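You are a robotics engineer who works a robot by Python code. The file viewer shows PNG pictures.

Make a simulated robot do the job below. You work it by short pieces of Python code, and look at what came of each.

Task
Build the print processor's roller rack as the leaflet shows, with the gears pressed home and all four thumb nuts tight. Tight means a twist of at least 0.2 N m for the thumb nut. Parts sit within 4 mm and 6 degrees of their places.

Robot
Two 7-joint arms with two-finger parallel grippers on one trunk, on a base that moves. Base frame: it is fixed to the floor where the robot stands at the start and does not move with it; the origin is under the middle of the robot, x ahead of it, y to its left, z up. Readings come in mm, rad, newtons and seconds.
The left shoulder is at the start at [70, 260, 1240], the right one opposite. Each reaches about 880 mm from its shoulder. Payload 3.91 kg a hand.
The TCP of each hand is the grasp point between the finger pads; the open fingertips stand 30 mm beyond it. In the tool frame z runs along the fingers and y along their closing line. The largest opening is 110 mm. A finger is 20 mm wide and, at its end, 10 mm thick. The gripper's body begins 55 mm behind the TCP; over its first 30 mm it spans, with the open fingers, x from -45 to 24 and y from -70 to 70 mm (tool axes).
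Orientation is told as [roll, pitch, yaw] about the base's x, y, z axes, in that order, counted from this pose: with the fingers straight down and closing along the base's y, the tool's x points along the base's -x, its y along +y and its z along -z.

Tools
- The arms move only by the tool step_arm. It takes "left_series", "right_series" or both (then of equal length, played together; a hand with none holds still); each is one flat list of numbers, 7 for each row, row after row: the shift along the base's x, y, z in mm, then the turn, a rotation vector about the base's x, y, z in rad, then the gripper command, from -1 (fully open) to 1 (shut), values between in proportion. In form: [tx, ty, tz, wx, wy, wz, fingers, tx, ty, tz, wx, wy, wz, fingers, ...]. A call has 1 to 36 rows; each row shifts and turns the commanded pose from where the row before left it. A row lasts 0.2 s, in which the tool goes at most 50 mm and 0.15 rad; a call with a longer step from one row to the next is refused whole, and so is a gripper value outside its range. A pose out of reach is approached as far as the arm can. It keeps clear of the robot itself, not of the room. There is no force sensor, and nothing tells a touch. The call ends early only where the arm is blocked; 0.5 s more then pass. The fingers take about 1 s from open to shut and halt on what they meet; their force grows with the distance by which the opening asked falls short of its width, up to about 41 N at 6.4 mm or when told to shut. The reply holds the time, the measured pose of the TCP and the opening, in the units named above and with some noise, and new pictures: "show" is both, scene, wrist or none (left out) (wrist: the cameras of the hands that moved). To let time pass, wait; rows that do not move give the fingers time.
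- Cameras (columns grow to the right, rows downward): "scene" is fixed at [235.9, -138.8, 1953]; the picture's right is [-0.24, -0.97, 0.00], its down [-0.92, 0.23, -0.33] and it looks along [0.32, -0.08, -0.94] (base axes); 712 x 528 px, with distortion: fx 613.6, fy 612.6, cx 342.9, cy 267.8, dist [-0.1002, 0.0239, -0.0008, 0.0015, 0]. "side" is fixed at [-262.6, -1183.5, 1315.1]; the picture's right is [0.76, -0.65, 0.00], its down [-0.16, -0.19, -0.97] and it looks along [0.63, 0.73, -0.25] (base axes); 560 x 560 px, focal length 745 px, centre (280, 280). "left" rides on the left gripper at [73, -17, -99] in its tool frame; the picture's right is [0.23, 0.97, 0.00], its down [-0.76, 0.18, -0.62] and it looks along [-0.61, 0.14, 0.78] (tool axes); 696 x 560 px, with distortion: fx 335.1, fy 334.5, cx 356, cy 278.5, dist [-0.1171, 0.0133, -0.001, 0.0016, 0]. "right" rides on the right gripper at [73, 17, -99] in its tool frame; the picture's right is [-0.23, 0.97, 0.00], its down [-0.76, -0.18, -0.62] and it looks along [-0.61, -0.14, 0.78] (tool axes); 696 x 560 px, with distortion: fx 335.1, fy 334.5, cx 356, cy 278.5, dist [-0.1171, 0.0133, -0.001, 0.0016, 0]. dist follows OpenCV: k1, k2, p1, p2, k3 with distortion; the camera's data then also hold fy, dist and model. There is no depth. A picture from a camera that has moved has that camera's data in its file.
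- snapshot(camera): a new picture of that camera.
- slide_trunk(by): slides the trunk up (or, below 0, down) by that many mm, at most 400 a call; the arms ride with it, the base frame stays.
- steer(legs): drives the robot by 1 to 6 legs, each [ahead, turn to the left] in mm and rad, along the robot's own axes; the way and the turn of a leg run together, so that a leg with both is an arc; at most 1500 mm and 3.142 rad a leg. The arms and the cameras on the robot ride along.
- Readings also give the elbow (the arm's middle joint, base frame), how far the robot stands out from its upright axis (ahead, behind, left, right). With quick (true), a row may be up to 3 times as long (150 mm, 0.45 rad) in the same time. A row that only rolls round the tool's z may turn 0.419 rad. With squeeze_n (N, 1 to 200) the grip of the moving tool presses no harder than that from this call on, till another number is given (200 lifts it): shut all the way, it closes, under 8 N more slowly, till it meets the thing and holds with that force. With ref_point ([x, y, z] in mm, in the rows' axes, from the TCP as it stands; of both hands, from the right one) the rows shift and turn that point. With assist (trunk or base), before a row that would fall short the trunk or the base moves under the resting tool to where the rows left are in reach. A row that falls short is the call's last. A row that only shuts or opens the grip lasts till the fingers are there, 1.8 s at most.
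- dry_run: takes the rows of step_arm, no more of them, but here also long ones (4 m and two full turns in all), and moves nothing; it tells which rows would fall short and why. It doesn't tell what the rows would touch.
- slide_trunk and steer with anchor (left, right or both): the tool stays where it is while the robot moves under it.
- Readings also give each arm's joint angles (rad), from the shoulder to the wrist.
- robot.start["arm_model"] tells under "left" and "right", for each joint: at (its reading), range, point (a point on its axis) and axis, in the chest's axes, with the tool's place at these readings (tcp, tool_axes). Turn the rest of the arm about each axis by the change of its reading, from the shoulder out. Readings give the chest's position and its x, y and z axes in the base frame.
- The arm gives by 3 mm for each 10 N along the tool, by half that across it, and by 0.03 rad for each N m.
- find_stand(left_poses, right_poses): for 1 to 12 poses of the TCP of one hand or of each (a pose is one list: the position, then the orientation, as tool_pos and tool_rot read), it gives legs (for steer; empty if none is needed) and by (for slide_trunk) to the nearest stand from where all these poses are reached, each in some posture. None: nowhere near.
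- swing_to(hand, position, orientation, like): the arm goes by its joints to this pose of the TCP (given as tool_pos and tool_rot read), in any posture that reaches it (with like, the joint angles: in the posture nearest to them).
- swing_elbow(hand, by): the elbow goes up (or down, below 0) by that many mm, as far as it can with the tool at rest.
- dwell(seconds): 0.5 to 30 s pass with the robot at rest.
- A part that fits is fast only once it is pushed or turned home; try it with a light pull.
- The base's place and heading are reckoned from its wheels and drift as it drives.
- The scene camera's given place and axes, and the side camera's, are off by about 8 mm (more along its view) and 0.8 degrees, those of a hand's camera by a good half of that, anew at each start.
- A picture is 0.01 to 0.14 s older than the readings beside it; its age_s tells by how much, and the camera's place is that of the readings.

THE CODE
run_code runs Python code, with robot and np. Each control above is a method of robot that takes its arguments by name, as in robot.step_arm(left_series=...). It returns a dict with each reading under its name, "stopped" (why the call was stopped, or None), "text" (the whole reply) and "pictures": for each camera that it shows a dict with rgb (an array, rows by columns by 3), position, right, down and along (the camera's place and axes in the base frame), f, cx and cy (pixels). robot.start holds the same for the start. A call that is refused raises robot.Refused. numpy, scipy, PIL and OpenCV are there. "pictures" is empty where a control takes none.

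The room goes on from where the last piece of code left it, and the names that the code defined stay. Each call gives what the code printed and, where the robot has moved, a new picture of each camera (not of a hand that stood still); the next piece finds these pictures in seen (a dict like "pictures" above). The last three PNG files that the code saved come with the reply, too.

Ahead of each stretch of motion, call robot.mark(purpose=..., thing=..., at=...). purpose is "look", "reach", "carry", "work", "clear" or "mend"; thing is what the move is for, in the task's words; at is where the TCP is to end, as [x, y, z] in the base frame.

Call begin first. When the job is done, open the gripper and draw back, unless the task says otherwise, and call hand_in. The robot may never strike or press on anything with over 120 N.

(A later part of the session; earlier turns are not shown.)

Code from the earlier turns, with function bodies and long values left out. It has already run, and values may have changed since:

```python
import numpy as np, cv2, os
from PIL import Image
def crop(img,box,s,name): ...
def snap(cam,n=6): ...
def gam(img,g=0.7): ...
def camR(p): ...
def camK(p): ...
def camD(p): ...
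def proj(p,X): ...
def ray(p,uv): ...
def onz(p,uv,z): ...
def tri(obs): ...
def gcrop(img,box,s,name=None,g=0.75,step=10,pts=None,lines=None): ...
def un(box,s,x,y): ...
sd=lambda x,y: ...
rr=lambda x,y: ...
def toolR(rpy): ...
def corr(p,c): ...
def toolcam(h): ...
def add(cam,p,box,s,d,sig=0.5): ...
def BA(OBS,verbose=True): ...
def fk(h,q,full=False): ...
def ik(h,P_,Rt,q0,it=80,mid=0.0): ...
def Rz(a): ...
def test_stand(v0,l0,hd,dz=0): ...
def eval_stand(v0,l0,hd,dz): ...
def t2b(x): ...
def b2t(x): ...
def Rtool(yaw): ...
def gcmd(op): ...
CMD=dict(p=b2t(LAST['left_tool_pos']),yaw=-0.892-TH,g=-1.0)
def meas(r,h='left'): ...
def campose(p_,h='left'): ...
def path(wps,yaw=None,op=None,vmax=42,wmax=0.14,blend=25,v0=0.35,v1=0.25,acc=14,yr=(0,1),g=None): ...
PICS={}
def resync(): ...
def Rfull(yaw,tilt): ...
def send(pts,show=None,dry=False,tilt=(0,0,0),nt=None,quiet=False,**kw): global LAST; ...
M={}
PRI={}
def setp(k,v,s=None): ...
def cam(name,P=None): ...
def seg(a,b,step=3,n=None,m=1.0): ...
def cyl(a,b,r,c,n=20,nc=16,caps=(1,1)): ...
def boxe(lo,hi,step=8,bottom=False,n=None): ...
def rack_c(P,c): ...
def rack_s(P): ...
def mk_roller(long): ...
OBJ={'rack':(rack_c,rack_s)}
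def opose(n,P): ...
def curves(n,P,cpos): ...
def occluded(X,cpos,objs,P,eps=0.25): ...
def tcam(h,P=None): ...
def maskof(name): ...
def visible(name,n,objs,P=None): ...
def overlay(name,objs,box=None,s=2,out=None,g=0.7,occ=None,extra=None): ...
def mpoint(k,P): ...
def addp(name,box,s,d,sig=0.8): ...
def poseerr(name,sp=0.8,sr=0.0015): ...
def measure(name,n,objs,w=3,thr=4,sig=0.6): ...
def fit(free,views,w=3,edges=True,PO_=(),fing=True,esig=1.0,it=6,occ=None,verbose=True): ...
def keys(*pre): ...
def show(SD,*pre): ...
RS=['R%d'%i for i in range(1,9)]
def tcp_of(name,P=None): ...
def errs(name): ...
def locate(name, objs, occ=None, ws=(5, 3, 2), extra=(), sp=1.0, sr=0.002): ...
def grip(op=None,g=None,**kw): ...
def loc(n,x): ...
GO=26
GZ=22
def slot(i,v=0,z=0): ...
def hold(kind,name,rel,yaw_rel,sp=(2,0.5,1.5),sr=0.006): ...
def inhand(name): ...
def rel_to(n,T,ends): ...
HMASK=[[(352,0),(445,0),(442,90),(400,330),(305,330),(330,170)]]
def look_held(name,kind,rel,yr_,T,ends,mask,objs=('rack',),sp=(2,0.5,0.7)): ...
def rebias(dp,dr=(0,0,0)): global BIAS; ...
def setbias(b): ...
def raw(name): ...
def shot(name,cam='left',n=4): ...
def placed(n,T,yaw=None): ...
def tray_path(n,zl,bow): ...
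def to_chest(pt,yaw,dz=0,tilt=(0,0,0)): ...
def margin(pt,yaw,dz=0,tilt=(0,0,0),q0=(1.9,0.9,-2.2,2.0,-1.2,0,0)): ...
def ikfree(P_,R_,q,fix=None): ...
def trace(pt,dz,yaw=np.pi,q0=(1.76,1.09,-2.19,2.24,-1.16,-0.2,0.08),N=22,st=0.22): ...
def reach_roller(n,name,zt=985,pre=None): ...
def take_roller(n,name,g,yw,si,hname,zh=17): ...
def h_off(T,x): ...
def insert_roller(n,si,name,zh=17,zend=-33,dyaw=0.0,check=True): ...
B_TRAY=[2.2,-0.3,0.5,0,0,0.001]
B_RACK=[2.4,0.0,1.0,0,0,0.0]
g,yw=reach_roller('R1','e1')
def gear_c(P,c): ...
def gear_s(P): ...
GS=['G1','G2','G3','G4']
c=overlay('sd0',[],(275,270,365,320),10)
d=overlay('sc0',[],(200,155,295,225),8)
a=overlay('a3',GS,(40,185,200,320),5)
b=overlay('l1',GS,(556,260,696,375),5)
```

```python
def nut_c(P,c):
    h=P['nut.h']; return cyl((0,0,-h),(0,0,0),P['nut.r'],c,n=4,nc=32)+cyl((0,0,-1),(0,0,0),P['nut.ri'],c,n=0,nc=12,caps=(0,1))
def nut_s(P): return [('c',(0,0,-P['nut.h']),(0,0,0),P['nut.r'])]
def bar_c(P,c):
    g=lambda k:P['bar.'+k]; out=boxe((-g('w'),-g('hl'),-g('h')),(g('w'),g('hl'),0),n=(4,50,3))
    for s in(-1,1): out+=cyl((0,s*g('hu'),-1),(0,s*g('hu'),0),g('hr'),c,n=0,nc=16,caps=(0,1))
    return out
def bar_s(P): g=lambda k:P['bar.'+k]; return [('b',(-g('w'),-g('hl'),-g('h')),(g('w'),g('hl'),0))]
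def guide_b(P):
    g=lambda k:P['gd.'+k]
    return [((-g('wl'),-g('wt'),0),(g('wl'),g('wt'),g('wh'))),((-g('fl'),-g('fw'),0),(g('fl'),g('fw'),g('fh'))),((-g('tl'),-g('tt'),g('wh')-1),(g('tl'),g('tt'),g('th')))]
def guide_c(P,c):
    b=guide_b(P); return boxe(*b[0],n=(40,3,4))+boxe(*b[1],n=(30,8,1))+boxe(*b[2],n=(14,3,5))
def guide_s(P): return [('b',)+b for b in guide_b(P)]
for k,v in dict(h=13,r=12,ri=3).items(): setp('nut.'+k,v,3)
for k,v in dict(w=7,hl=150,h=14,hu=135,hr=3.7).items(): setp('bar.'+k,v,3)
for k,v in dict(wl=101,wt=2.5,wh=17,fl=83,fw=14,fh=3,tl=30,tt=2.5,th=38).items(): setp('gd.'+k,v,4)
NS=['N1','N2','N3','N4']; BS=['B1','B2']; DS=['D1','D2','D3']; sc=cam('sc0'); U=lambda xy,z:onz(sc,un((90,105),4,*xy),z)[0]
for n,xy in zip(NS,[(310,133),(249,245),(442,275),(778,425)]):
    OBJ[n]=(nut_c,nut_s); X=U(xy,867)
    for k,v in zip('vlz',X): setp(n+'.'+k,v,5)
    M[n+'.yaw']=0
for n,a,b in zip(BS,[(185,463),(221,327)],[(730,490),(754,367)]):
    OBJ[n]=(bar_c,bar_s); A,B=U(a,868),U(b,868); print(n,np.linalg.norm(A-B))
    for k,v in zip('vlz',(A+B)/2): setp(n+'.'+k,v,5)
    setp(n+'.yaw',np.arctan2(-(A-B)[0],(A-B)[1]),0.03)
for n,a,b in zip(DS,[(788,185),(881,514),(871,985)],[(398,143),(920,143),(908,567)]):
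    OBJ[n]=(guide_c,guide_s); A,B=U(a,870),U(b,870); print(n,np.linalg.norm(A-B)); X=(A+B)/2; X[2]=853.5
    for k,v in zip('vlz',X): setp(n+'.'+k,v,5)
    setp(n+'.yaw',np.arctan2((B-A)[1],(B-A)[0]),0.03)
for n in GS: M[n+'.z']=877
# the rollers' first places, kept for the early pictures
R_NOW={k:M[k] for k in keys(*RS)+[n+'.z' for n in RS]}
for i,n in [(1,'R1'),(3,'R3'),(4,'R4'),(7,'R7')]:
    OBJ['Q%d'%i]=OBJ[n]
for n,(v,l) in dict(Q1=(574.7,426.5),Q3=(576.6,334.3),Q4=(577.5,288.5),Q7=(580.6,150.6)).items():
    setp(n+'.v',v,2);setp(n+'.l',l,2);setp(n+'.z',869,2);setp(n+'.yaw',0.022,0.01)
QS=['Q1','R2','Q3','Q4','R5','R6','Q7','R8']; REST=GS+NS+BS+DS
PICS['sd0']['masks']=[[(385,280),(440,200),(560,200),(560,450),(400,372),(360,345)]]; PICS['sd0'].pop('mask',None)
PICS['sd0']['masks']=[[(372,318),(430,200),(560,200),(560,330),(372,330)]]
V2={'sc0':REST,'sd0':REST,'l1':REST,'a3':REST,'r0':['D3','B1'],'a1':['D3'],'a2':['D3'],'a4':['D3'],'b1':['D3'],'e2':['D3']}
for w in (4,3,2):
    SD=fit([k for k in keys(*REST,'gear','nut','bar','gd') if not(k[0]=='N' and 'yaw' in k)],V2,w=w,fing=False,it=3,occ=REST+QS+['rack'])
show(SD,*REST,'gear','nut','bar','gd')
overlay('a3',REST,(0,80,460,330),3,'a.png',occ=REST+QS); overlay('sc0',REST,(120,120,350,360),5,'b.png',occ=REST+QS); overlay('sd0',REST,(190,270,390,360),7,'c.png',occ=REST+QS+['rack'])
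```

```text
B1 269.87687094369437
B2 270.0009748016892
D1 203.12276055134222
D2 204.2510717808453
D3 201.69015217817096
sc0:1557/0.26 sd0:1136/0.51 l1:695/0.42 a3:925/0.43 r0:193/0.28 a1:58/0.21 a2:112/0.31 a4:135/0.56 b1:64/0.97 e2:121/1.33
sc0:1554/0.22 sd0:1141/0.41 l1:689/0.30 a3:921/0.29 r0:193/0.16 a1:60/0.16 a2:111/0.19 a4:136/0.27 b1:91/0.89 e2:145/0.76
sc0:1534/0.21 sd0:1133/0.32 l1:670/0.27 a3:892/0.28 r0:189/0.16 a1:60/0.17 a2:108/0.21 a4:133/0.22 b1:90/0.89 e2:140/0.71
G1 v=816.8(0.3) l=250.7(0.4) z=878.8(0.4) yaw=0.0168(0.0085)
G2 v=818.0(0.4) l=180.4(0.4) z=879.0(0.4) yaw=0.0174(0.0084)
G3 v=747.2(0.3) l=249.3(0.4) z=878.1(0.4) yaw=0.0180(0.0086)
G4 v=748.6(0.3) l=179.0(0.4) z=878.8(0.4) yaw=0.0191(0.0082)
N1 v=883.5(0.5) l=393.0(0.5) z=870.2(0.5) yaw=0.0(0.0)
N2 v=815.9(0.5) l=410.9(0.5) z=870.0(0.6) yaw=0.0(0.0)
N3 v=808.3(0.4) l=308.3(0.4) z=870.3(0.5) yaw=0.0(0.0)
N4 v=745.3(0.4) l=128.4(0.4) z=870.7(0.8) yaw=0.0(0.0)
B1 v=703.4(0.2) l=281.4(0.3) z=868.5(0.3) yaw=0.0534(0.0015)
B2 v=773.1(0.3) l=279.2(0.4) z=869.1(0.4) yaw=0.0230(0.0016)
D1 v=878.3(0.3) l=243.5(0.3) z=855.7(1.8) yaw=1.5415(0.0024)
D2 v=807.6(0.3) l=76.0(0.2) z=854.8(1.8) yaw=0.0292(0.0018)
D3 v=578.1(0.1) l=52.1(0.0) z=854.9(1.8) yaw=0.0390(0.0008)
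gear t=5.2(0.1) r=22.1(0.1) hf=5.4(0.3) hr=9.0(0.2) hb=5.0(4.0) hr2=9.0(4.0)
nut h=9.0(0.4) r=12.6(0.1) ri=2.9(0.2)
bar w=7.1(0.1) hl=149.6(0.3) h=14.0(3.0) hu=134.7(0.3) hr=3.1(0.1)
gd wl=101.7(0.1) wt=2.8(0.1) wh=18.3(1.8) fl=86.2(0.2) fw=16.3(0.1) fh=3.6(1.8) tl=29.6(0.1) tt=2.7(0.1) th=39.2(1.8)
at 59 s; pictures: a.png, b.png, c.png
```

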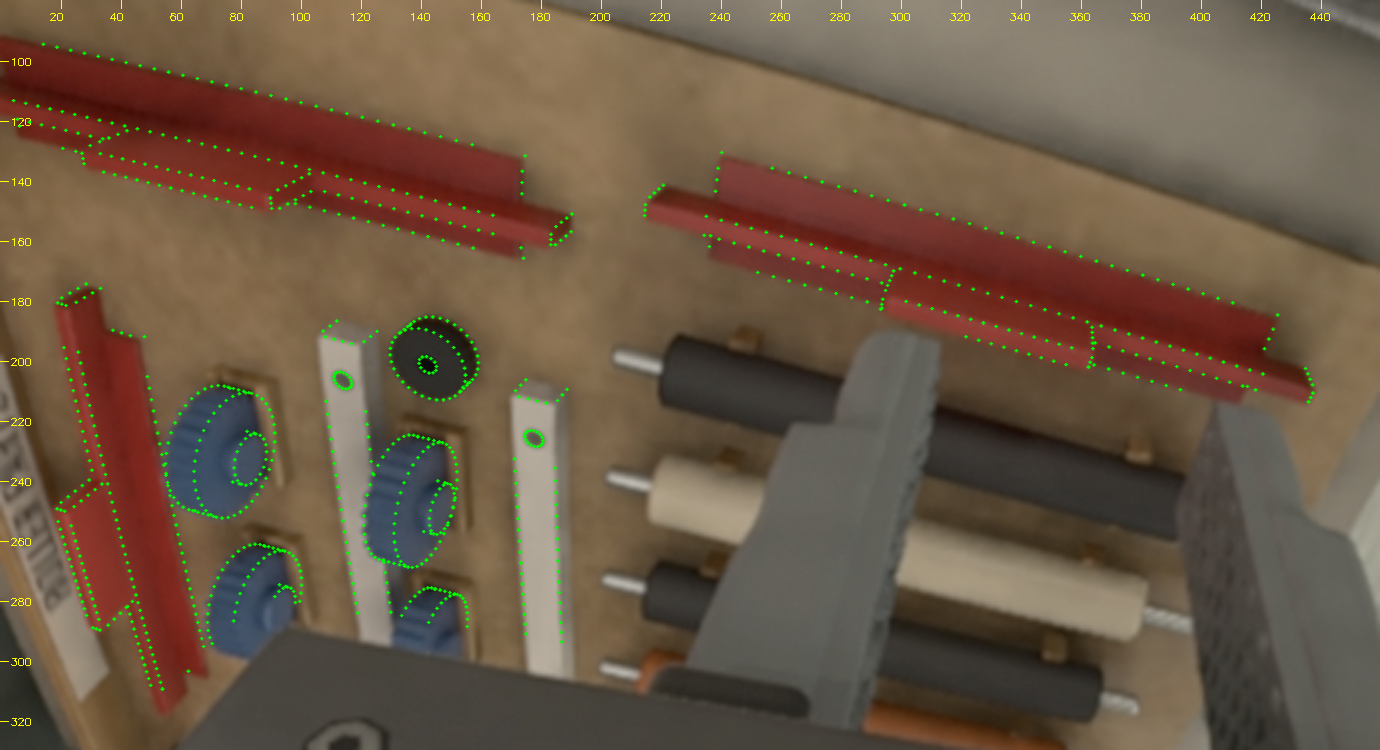

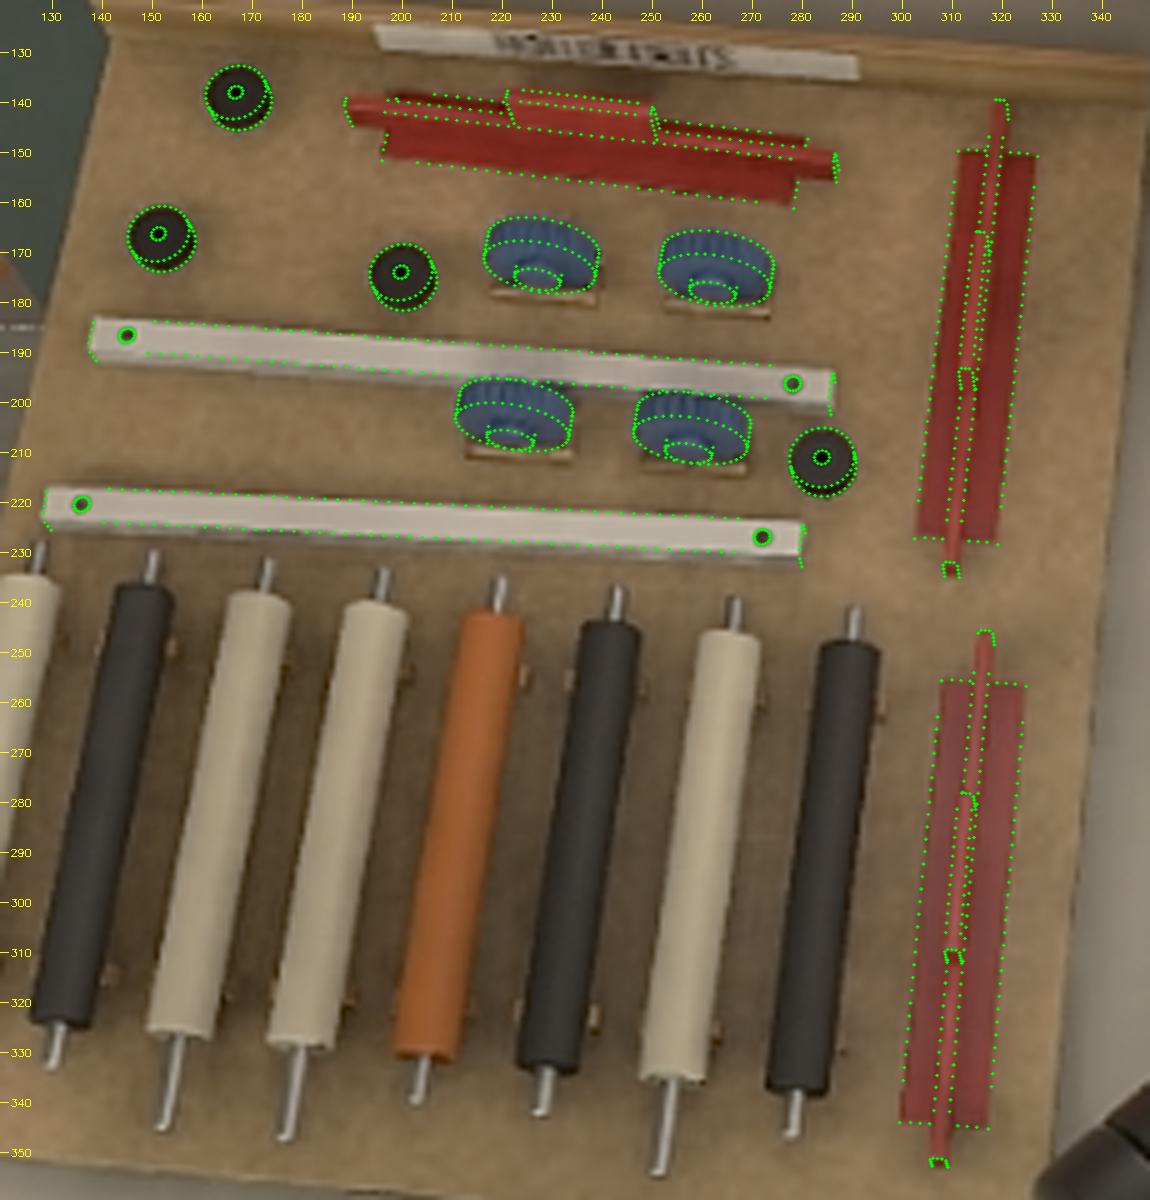

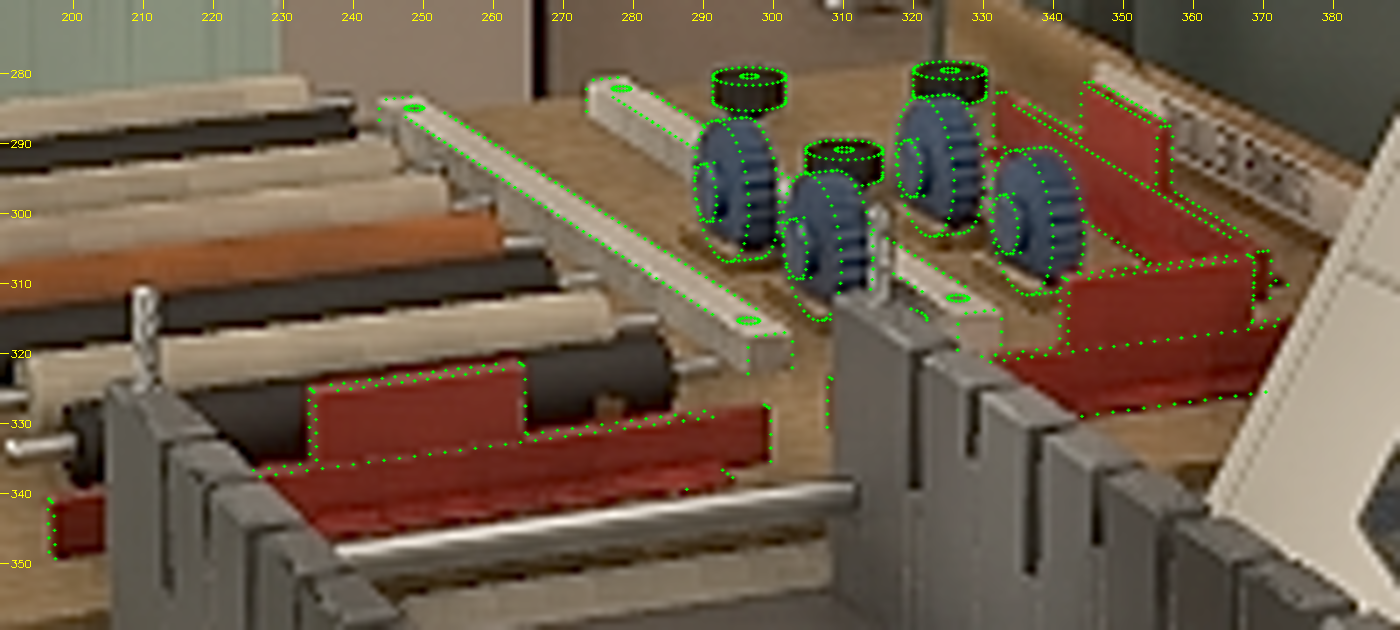

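```python
GV=-5; GGZ=23
def above_gear(n,name,pre,bl):
    g=loc(n,(GV,0,GGZ)); yw=np.pi+0.022
    robot.mark(purpose='reach',thing='gear',at=list(t2b(g))); setbias(B_TRAY)
    pts=path(pre+[g+[0,0,70],g+[0,0,38]],yaw=yw,op=52,blend=bl+[30])
    return g,yw,pts
c=CMD['p']; g,yw,pts=above_gear('G4','f1',[[c[0],c[1],990],[610,20,990]],[30,60])
pts=[p_[:4]+((gcmd(36),) if i<2 else (p_[4],)) for i,p_ in enumerate(pts)]
send(pts); shot('f1')
ONTRAY=REST+['R2','R5','R6','R8']
locate('f1',['B1','B2','D2','N4','G3','G4','R5','R6','R8','D3'],occ=ONTRAY,ws=(8,4,2)); print(raw('f1'))
overlay('f1',ONTRAY,(0,0,696,400),2,'a.png'); overlay('f1',[],(280,110,440,230),8,'b.png')
```

```text
t62.1 n12 cmd [743.6 178.9 939.8] yaw 3.164 err [-0.1 -2.7 -0.4] [ 0.0051 -0.0039 -0.002 ] open 51.9 q [ 1.66  1.05 -2.15  1.66 -1.07  0.   -0.4 ]
  cam-derived err [-1.3 -2.1 -0. ] [ 0.0024 -0.0009 -0.0035]
f1:515/0.42
  located: actual-cmd [-0.14 -1.6  -1.07] [ 0.0019 -0.0023 -0.0025]  vs prior [ 0.5626  0.7928 -0.844  -0.0018  0.0001  0.0003] sd [0.1  0.12 0.11]
[ 2.0619 -1.8956 -0.5675  0.0019 -0.0023 -0.0015]
at 62 s; pictures: scene, left, side, a.png, b.png
```

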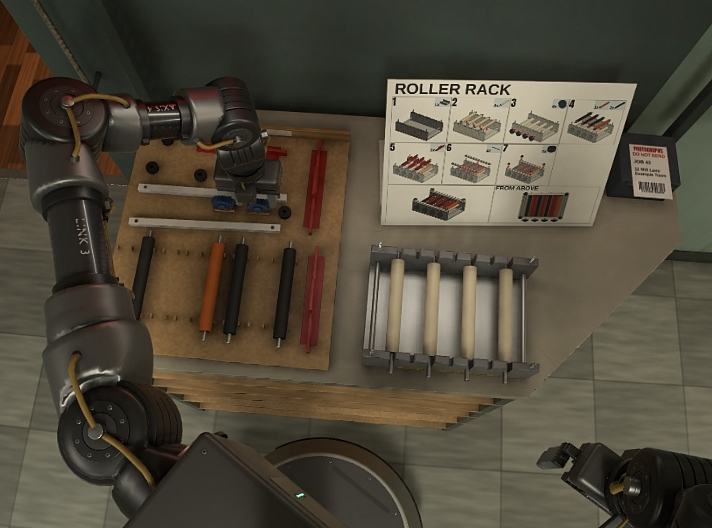

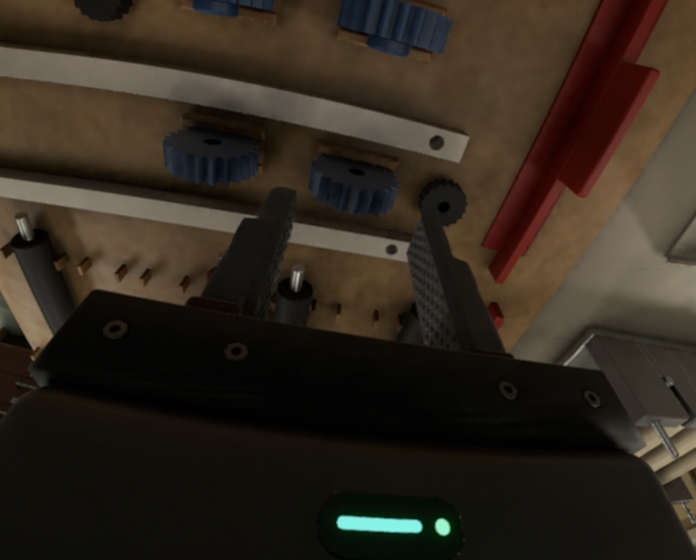

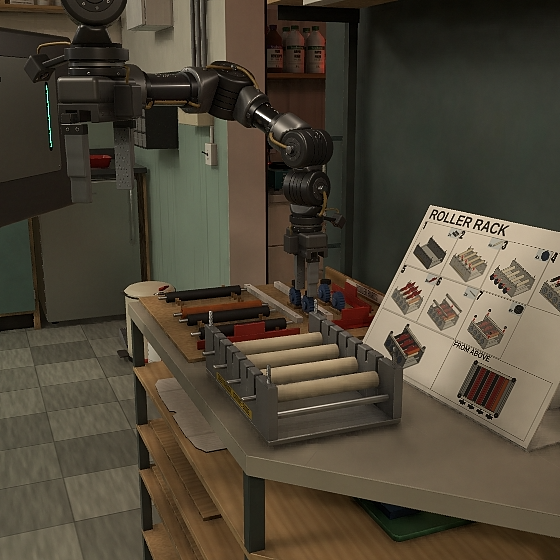

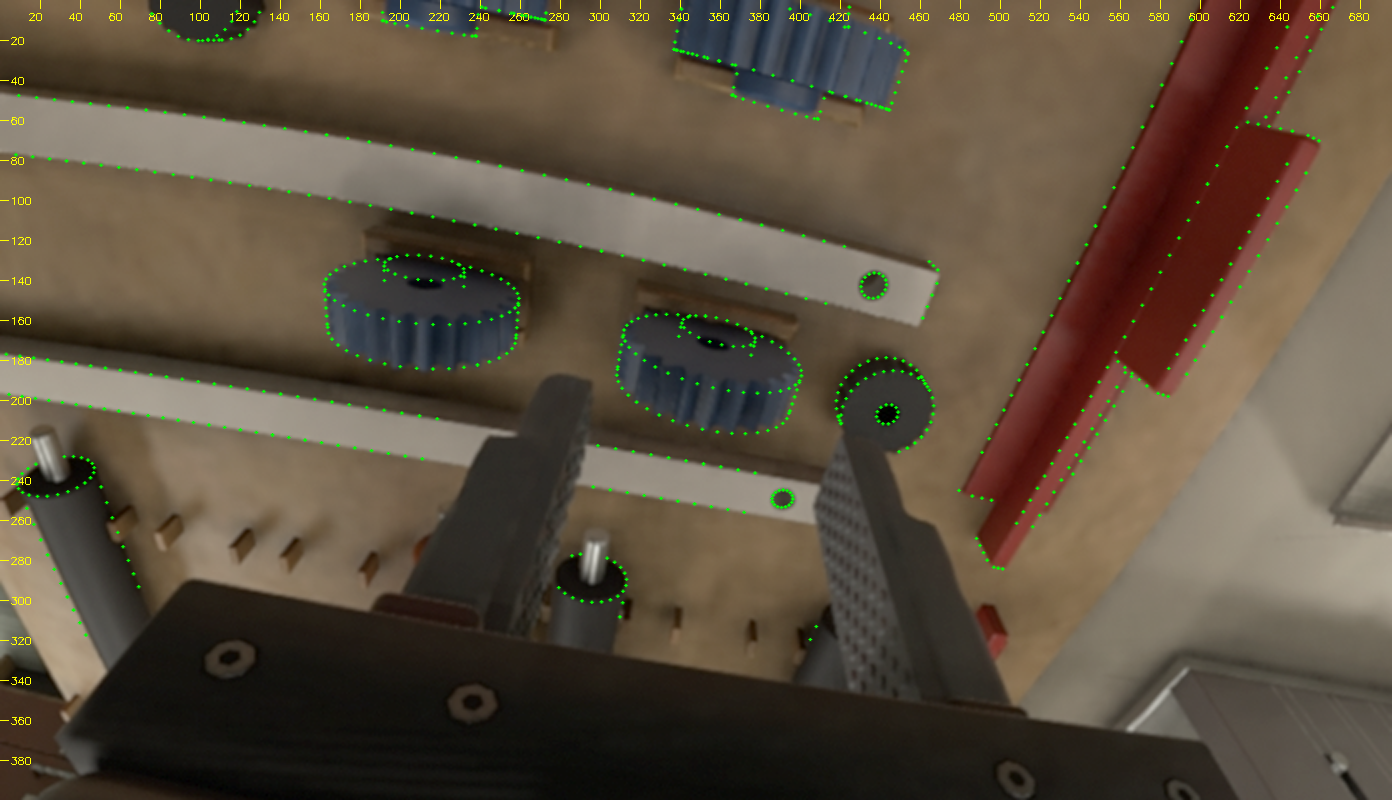

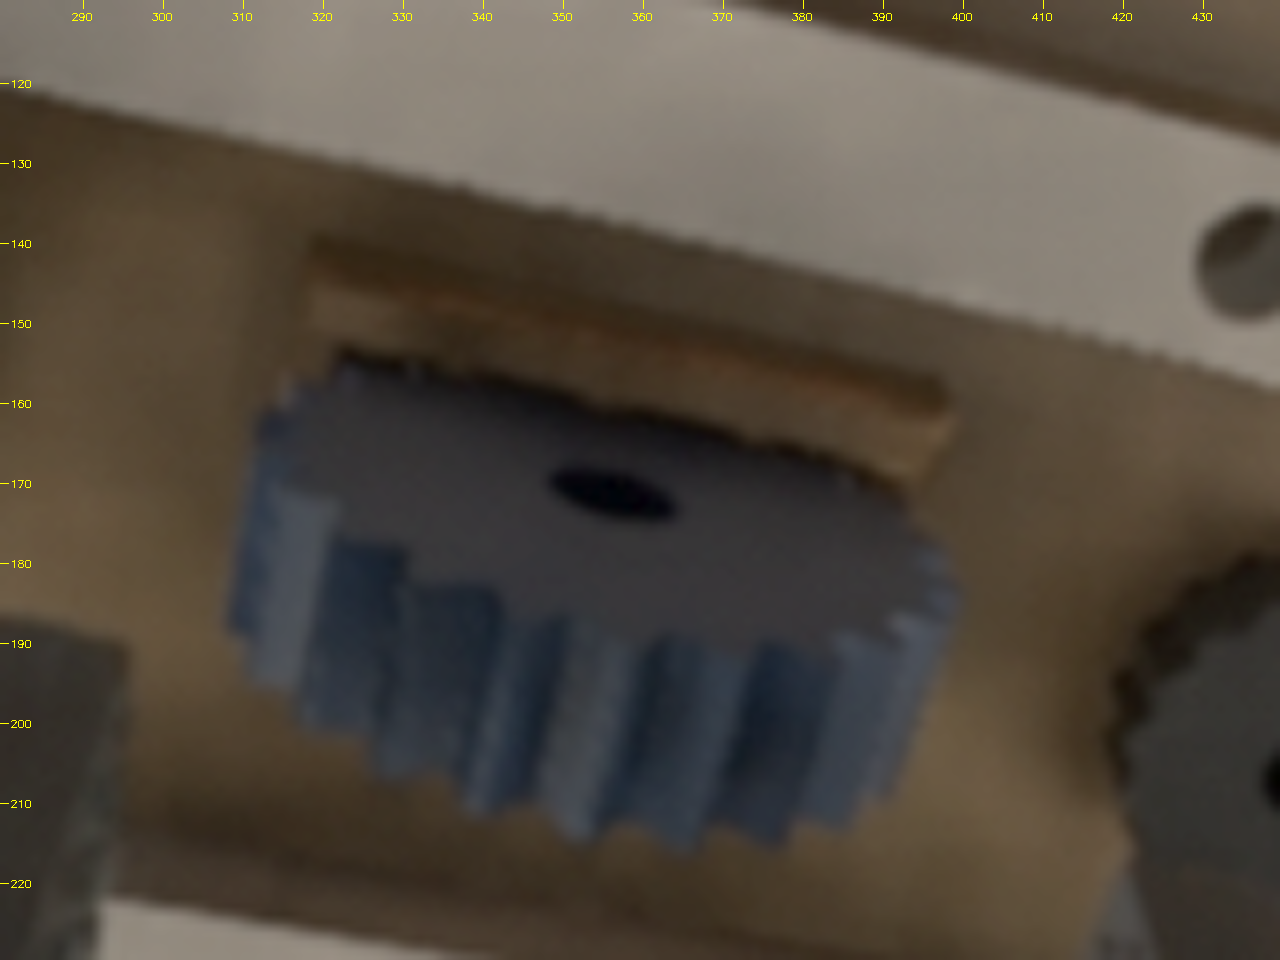

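```python
setp('gear.hb',0.01); setp('gear.hr2',3.8,1); setp('gear.t',5.8,1)
def gear_c(P,c):
    g=lambda k:P['gear.'+k]
    return cyl((-g('t'),0,0),(g('t'),0,0),g('r'),c,n=5,nc=48)+cyl((-g('t')-g('hf'),0,0),(-g('t'),0,0),g('hr'),c,n=2,nc=20,caps=(1,0))+cyl((g('t')-1,0,0),(g('t')+0.01,0,0),g('hr2'),c,n=0,nc=40,caps=(0,1))
for n in GS: OBJ[n]=(gear_c,gear_s)
for w in(3,2): SD=fit(keys(*GS)+['gear.'+k for k in('t','r','hf','hr','hr2')],{k:GS for k in('sc0','sd0','l1','a3','f1')},w=w,fing=False,it=3,occ=REST+['rack'])
show(SD,*GS,'gear')
e=errs('f1'); rebias(e[0])
g=loc('G4',(GV,0,GGZ))
send(path([g],vmax=20,v0=0.6,v1=0.4))
shot('f2'); locate('f2',['B1','B2','D2','G3','G4'],occ=ONTRAY)
e=errs('f2'); rebias(e[0]*[0.7,1,0.7])
send([(*g,yw,1.0),(*g,yw,1.0)])
shot('f3'); locate('f3',['B1','B2','D2','G3'],occ=ONTRAY)
overlay('f3',ONTRAY,(180,80,520,340),4,'a.png')
```

```text
sc0:420/0.33 sd0:400/0.45 l1:330/0.55 a3:272/0.67 f1:303/0.45
sc0:397/0.29 sd0:392/0.36 l1:318/0.46 a3:261/0.58 f1:314/0.27
G1 v=817.0(0.1) l=250.7(0.2) z=878.8(0.2) yaw=0.0204(0.0062)
G2 v=818.5(0.1) l=180.9(0.1) z=879.0(0.2) yaw=0.0223(0.0033)
G3 v=747.6(0.1) l=249.3(0.1) z=878.2(0.2) yaw=0.0149(0.0062)
G4 v=749.3(0.1) l=179.5(0.1) z=878.4(0.2) yaw=0.0149(0.0062)
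gear t=5.8(0.0) r=21.6(0.1) hf=4.9(0.1) hr=8.7(0.1) hb=0.0(0.0) hr2=3.9(0.1)
t63.1 n3 cmd [744.3 179.4 901.4] yaw 3.164 err [-0.   1.2  1.6] [ 0.0031 -0.0039  0.    ] open 51.9 q [ 1.52  1.04 -2.09  1.58 -1.02 -0.04 -0.45]
  cam-derived err [0.9 2.  3.3] [ 0.003  -0.0029 -0.0011]
f2:409/0.37
  located: actual-cmd [0.67 1.54 1.63] [ 0.0006 -0.0032 -0.0018]  vs prior [ 0.2312 -0.0682 -0.8294 -0.0025  0.0002 -0.0012] sd [0.06 0.08 0.08]
t64.2 n2 cmd [744.3 179.4 901.4] yaw 3.164 err [ 1.7 -0.7 -0. ] [ 0.0021 -0.004  -0.004 ] open 42.4 q [ 1.52  1.03 -2.08  1.58 -1.01 -0.04 -0.45]
  cam-derived err [0.9 0.1 1. ] [ 0.0027 -0.0021 -0.0019]
f3:336/0.35
  located: actual-cmd [ 0.35 -0.75  0.38] [ 0.0008 -0.0029 -0.0027]  vs prior [-0.9828 -0.4761 -0.1067 -0.0016  0.0002  0.0002] sd [0.07 0.1  0.08]
at 64 s; pictures: scene, left, side, a.png
```

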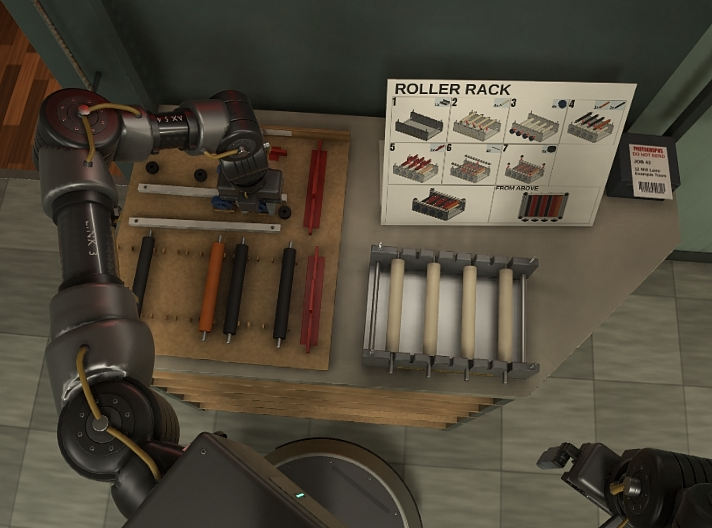

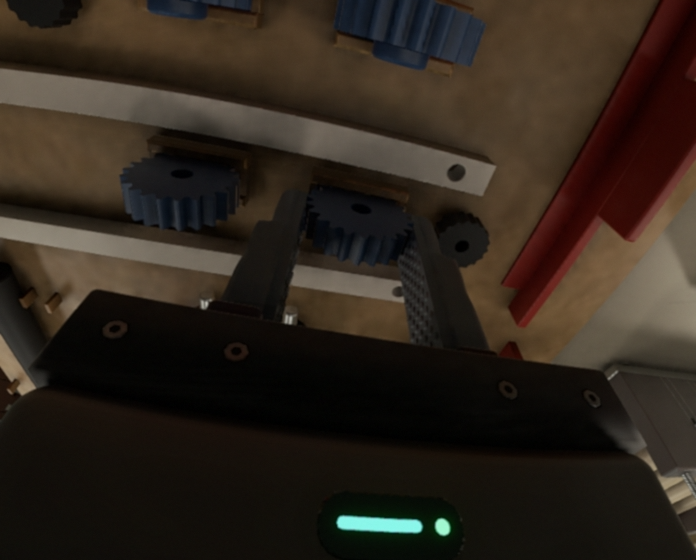

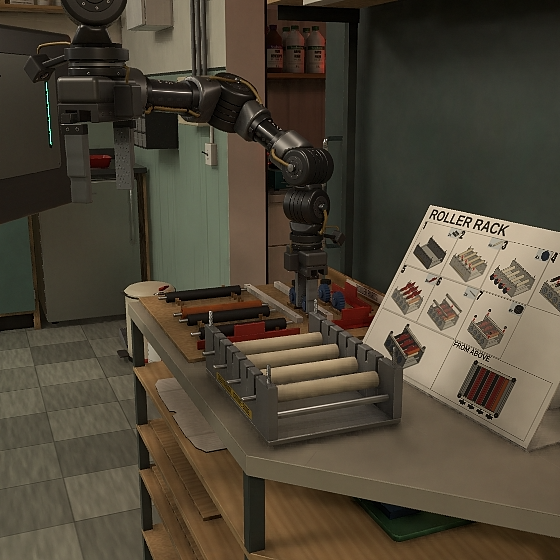

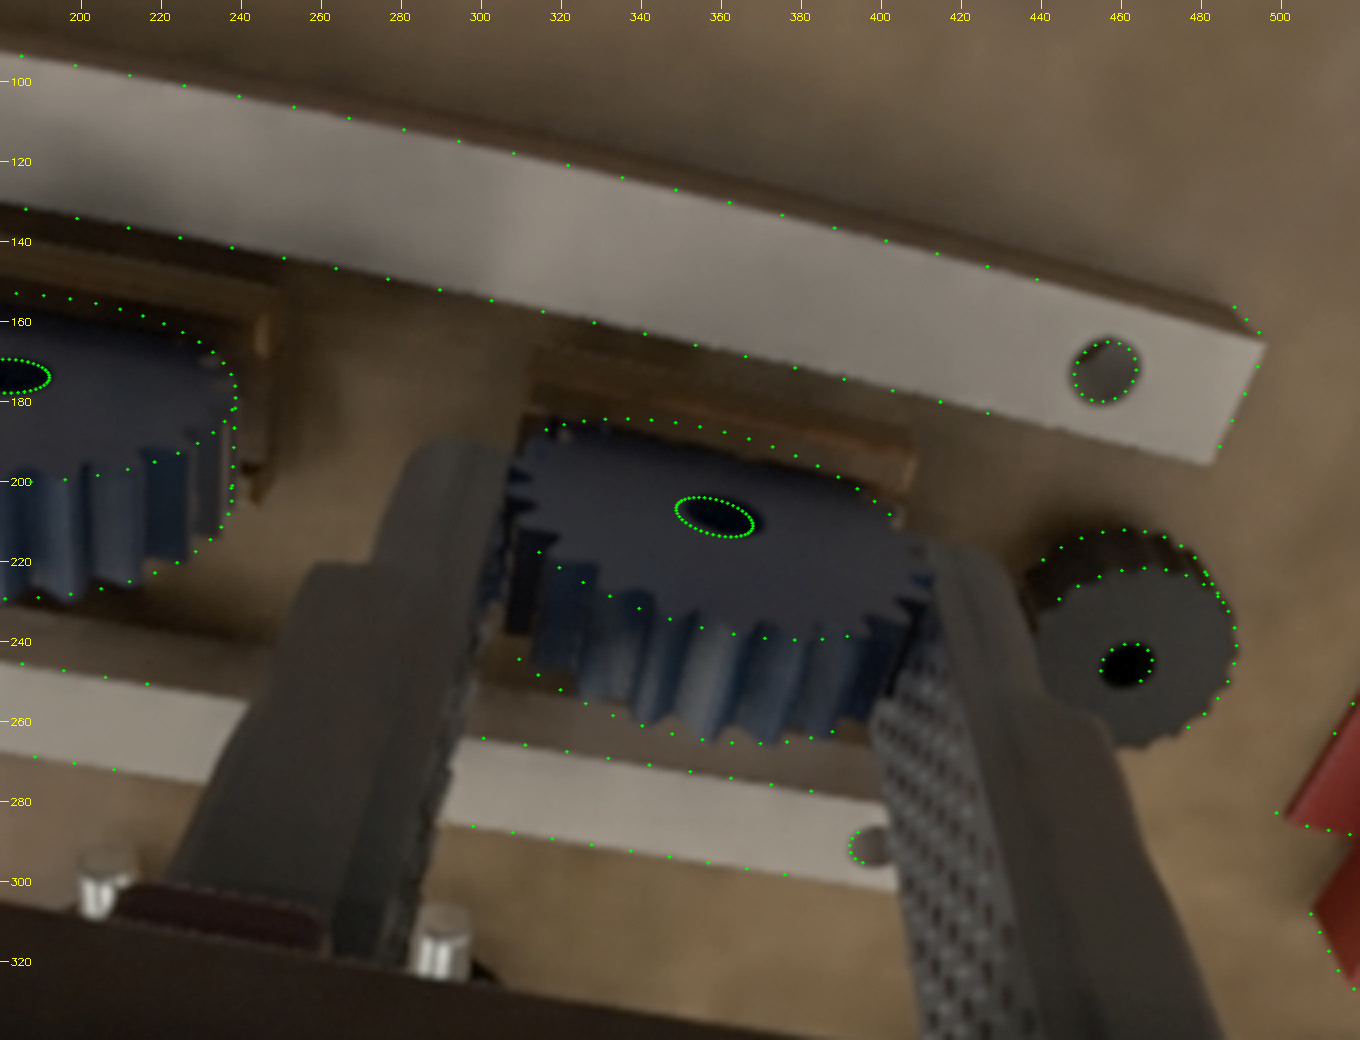

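```python
shot('f3s','scene',6); shot('f3d','side',6)
LOW=['R1','R3','R4','R7']; RK=['rack']+LOW
for n in LOW: setp(n+'.z',M[n+'.z'],2)
for w in(3,2): SD=fit(keys(*LOW)+[n+'.z' for n in LOW],{'f3s':LOW,'f3d':LOW},w=w,fing=False,it=3,occ=RK)
for n,si in zip(LOW,(0,2,4,6)): print(n); rel_to(n,slot(si),[(-120,0,0),(100,0,0)])
def fit_held(name,kind,rel,yr_,sp=(2,0.5,0.4),ws=(4,2),spit=0.01,views=None,occ=None):
    hold(kind,name,rel,yr_,sp=sp); PRI['H.pit']=(0,spit)
    for w in ws: SD=fit(keys('H'),views or {name:['H']},w=w,fing=False,it=3,verbose=w==ws[-1],occ=occ)
    ih=inhand(name); print('  in hand',[x.round(3) for x in ih]); return ih
t,R=tcp_of('f3'); GREL=Rz(-0.022)@(loc('G4',(0,0,0))-t); print(GREL)
ih=fit_held('f3','G4',(GREL[0],0,GREL[2]),np.pi,sp=(1,0.5,0.2))
def gear_carry(si,name,pre):
    h=slot(si,-132+GV,-33+GGZ); robot.mark(purpose='carry',thing='gear',at=list(t2b(h))); setbias(B_RACK); c=CMD['p']
    send(path([[c[0],c[1],c[2]+60]]+pre+[[h[0]-6,h[1],1020],h+[-3,0,30],h],yaw=np.pi+M['rack.yaw'],blend=[35]+[80]*len(pre)+[30,15]))
    shot(name); shot(name+'d','side',6)
gear_carry(0,'f4',[[600,-20,1022]])
overlay('f4',RK,(0,0,696,400),2,'a.png'); overlay('f4d',RK,(170,310,290,410),9,'b.png')
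```

```text
f3s:262/0.24 f3d:223/0.22
f3s:259/0.23 f3d:221/0.20
R1
   end (-120, 0, 0) off [-119.86   -0.05  -32.69]
   end (100, 0, 0) off [100.14   0.01 -32.69]
R3
   end (-120, 0, 0) off [-120.9    -0.26  -33.21]
   end (100, 0, 0) off [ 99.1   -0.15 -33.21]
R4
   end (-120, 0, 0) off [-120.82   -0.42  -32.86]
   end (100, 0, 0) off [ 99.18  -0.14 -32.86]
R7
   end (-120, 0, 0) off [-120.51    0.18  -32.92]
   end (100, 0, 0) off [ 99.49   0.01 -32.92]
[  4.67096312   0.72394812 -23.38037245]
f3:58/0.28
  in hand [array([ 5.014,  0.263, 23.385]), array([-0.001, -0.001, -0.   ])]
t67.9 n16 cmd [ 431.6 -101.4  926. ] yaw 3.159 err [-0.4 -1.2 -0.5] [ 0.0021 -0.004   0.0002] open 42.4 q [ 1.53  0.11 -2.07  2.13 -1.16 -0.29  0.97]
  cam-derived err [-0.7 -0.4  1.3] [ 0.0009 -0.0042  0.0018]
at 68 s; pictures: scene, left, side, a.png, b.png
```

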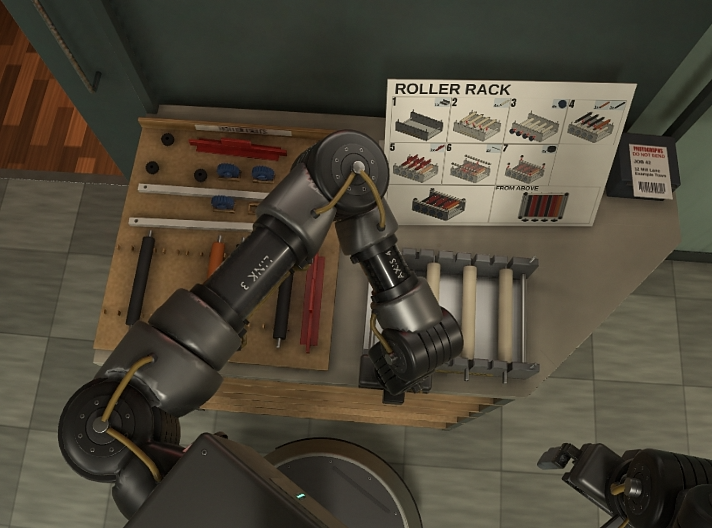

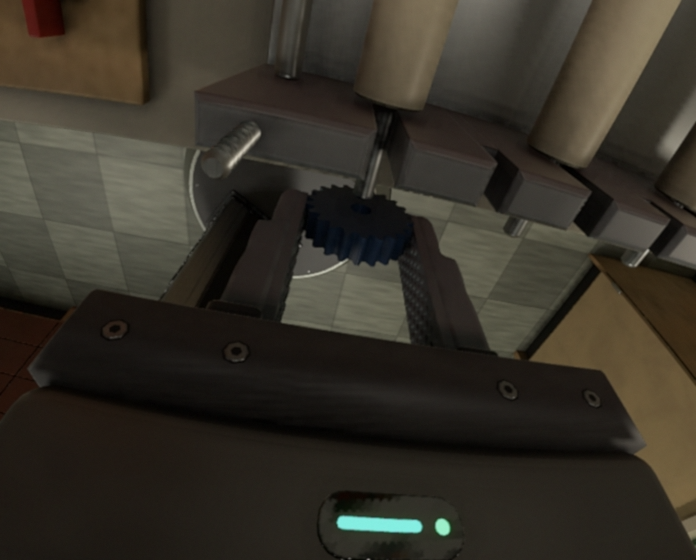

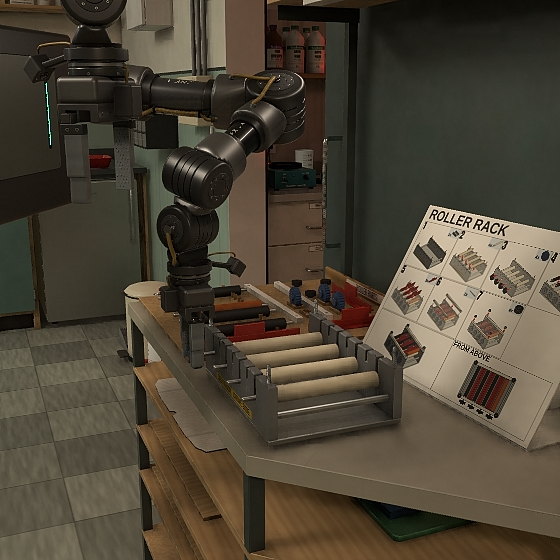

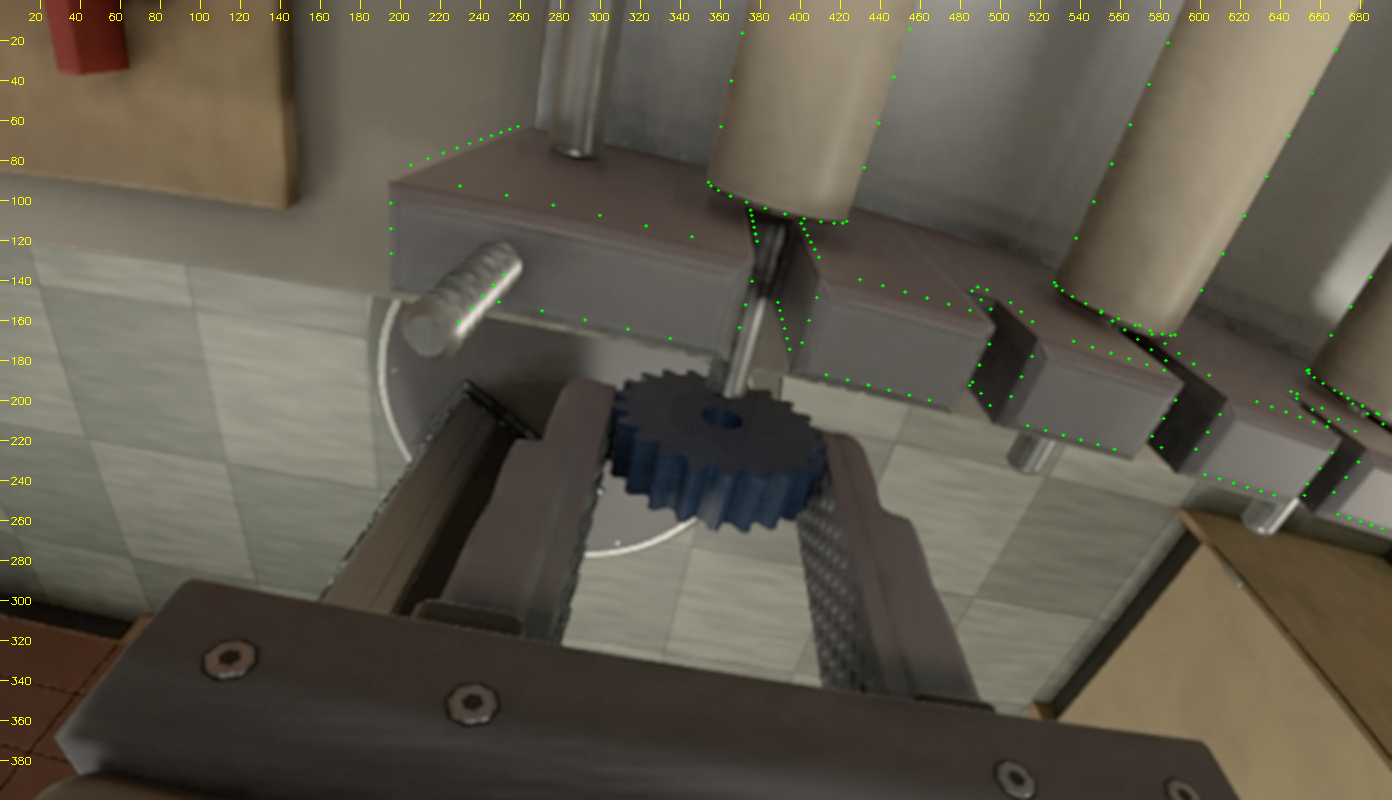

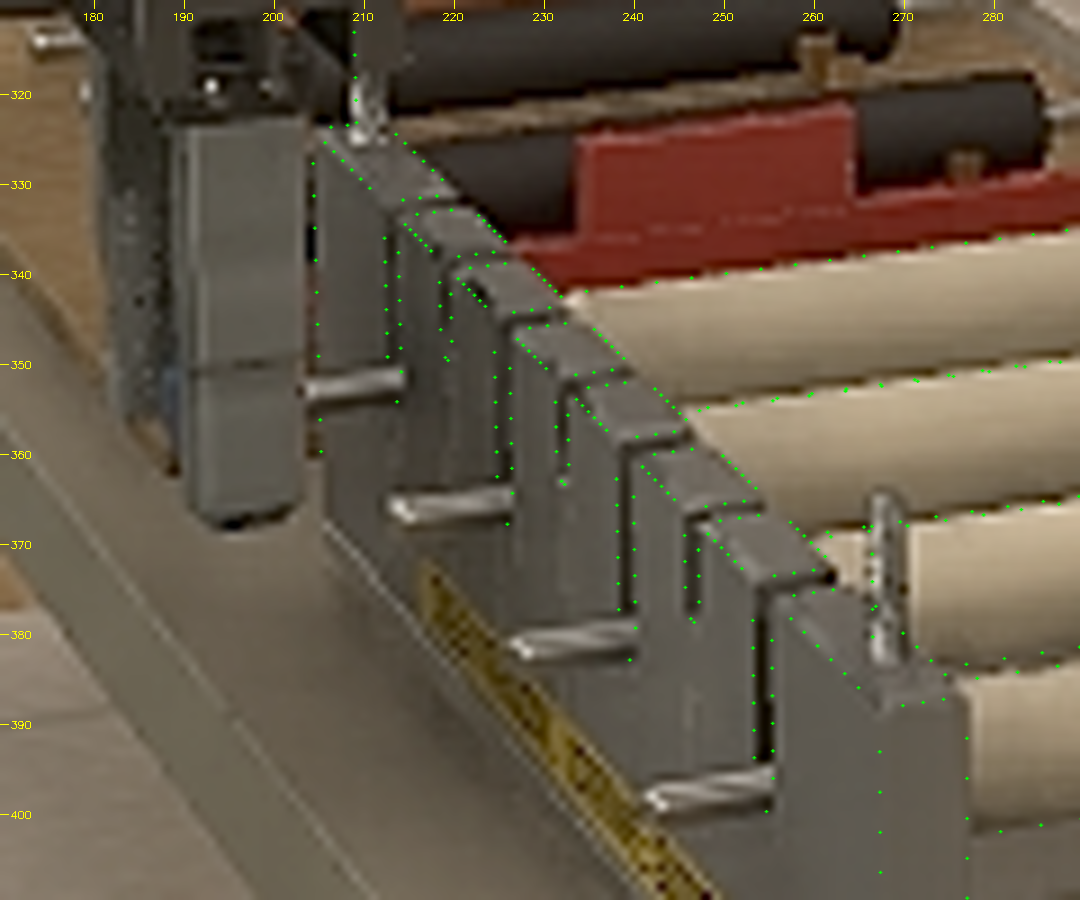

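```python
GMASK=[[(296,178),(420,190),(420,272),(296,262)]]
def look_gear(name,si,rn,rel,show_=True,rack_free=False):
    p_=PICS[name]; p_['masks']=GMASK; p_.pop('mask',None); locate(name,RK,ws=(6,3,2))
    p_['masks']=[]; p_.pop('mask',None); fit_held(name,'G4',rel,np.pi,sp=(1.5,0.7,0.15),spit=0.004,occ=['H']+RK)
    Rr,tr=opose('rack',M); tip=loc(rn,(-M['rol.al'],0,0)); bore=loc('H',(M['gear.t'],0,0))
    o=Rr.T@(bore-tip); print('  bore-tip',o.round(2),' bore to wall',(Rr.T@(bore-tr))[0].round(2)+102,'yaw',round(M['H.yaw']-M['rack.yaw'],4))
    if show_:
        ring=[loc(rn,(-M['rol.al'],3*np.cos(a),3*np.sin(a))) for a in np.linspace(0,6.28,12)]+[loc(rn,(x,s*3,0)) for x in(-115,-110,-105,-100) for s in(-1,1)]
        overlay(name,RK+['H'],(280,80,460,280),5,'a.png',extra=np.array(ring))
    return o
o=look_gear('f4',0,'R1',(5.0,0,-23.4))
overlay('f4',RK+['H'],(0,0,696,400),2,'b.png')
```

```text
f4:184/0.54
  located: actual-cmd [ 0.42 -0.58  1.15] [ 0.0011 -0.003   0.    ]  vs prior [ 0.9898  0.2311  0.7408 -0.0004  0.001  -0.001 ] sd [0.05 0.07 0.19]
f4:49/0.44
  in hand [array([ 4.815,  0.34 , 23.404]), array([-0.001, -0.003, -0.001])]
  bore-tip [-6.09 -0.84  0.45]  bore to wall -23.92 yaw 0.0006
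at 68 s; pictures: a.png, b.png
```

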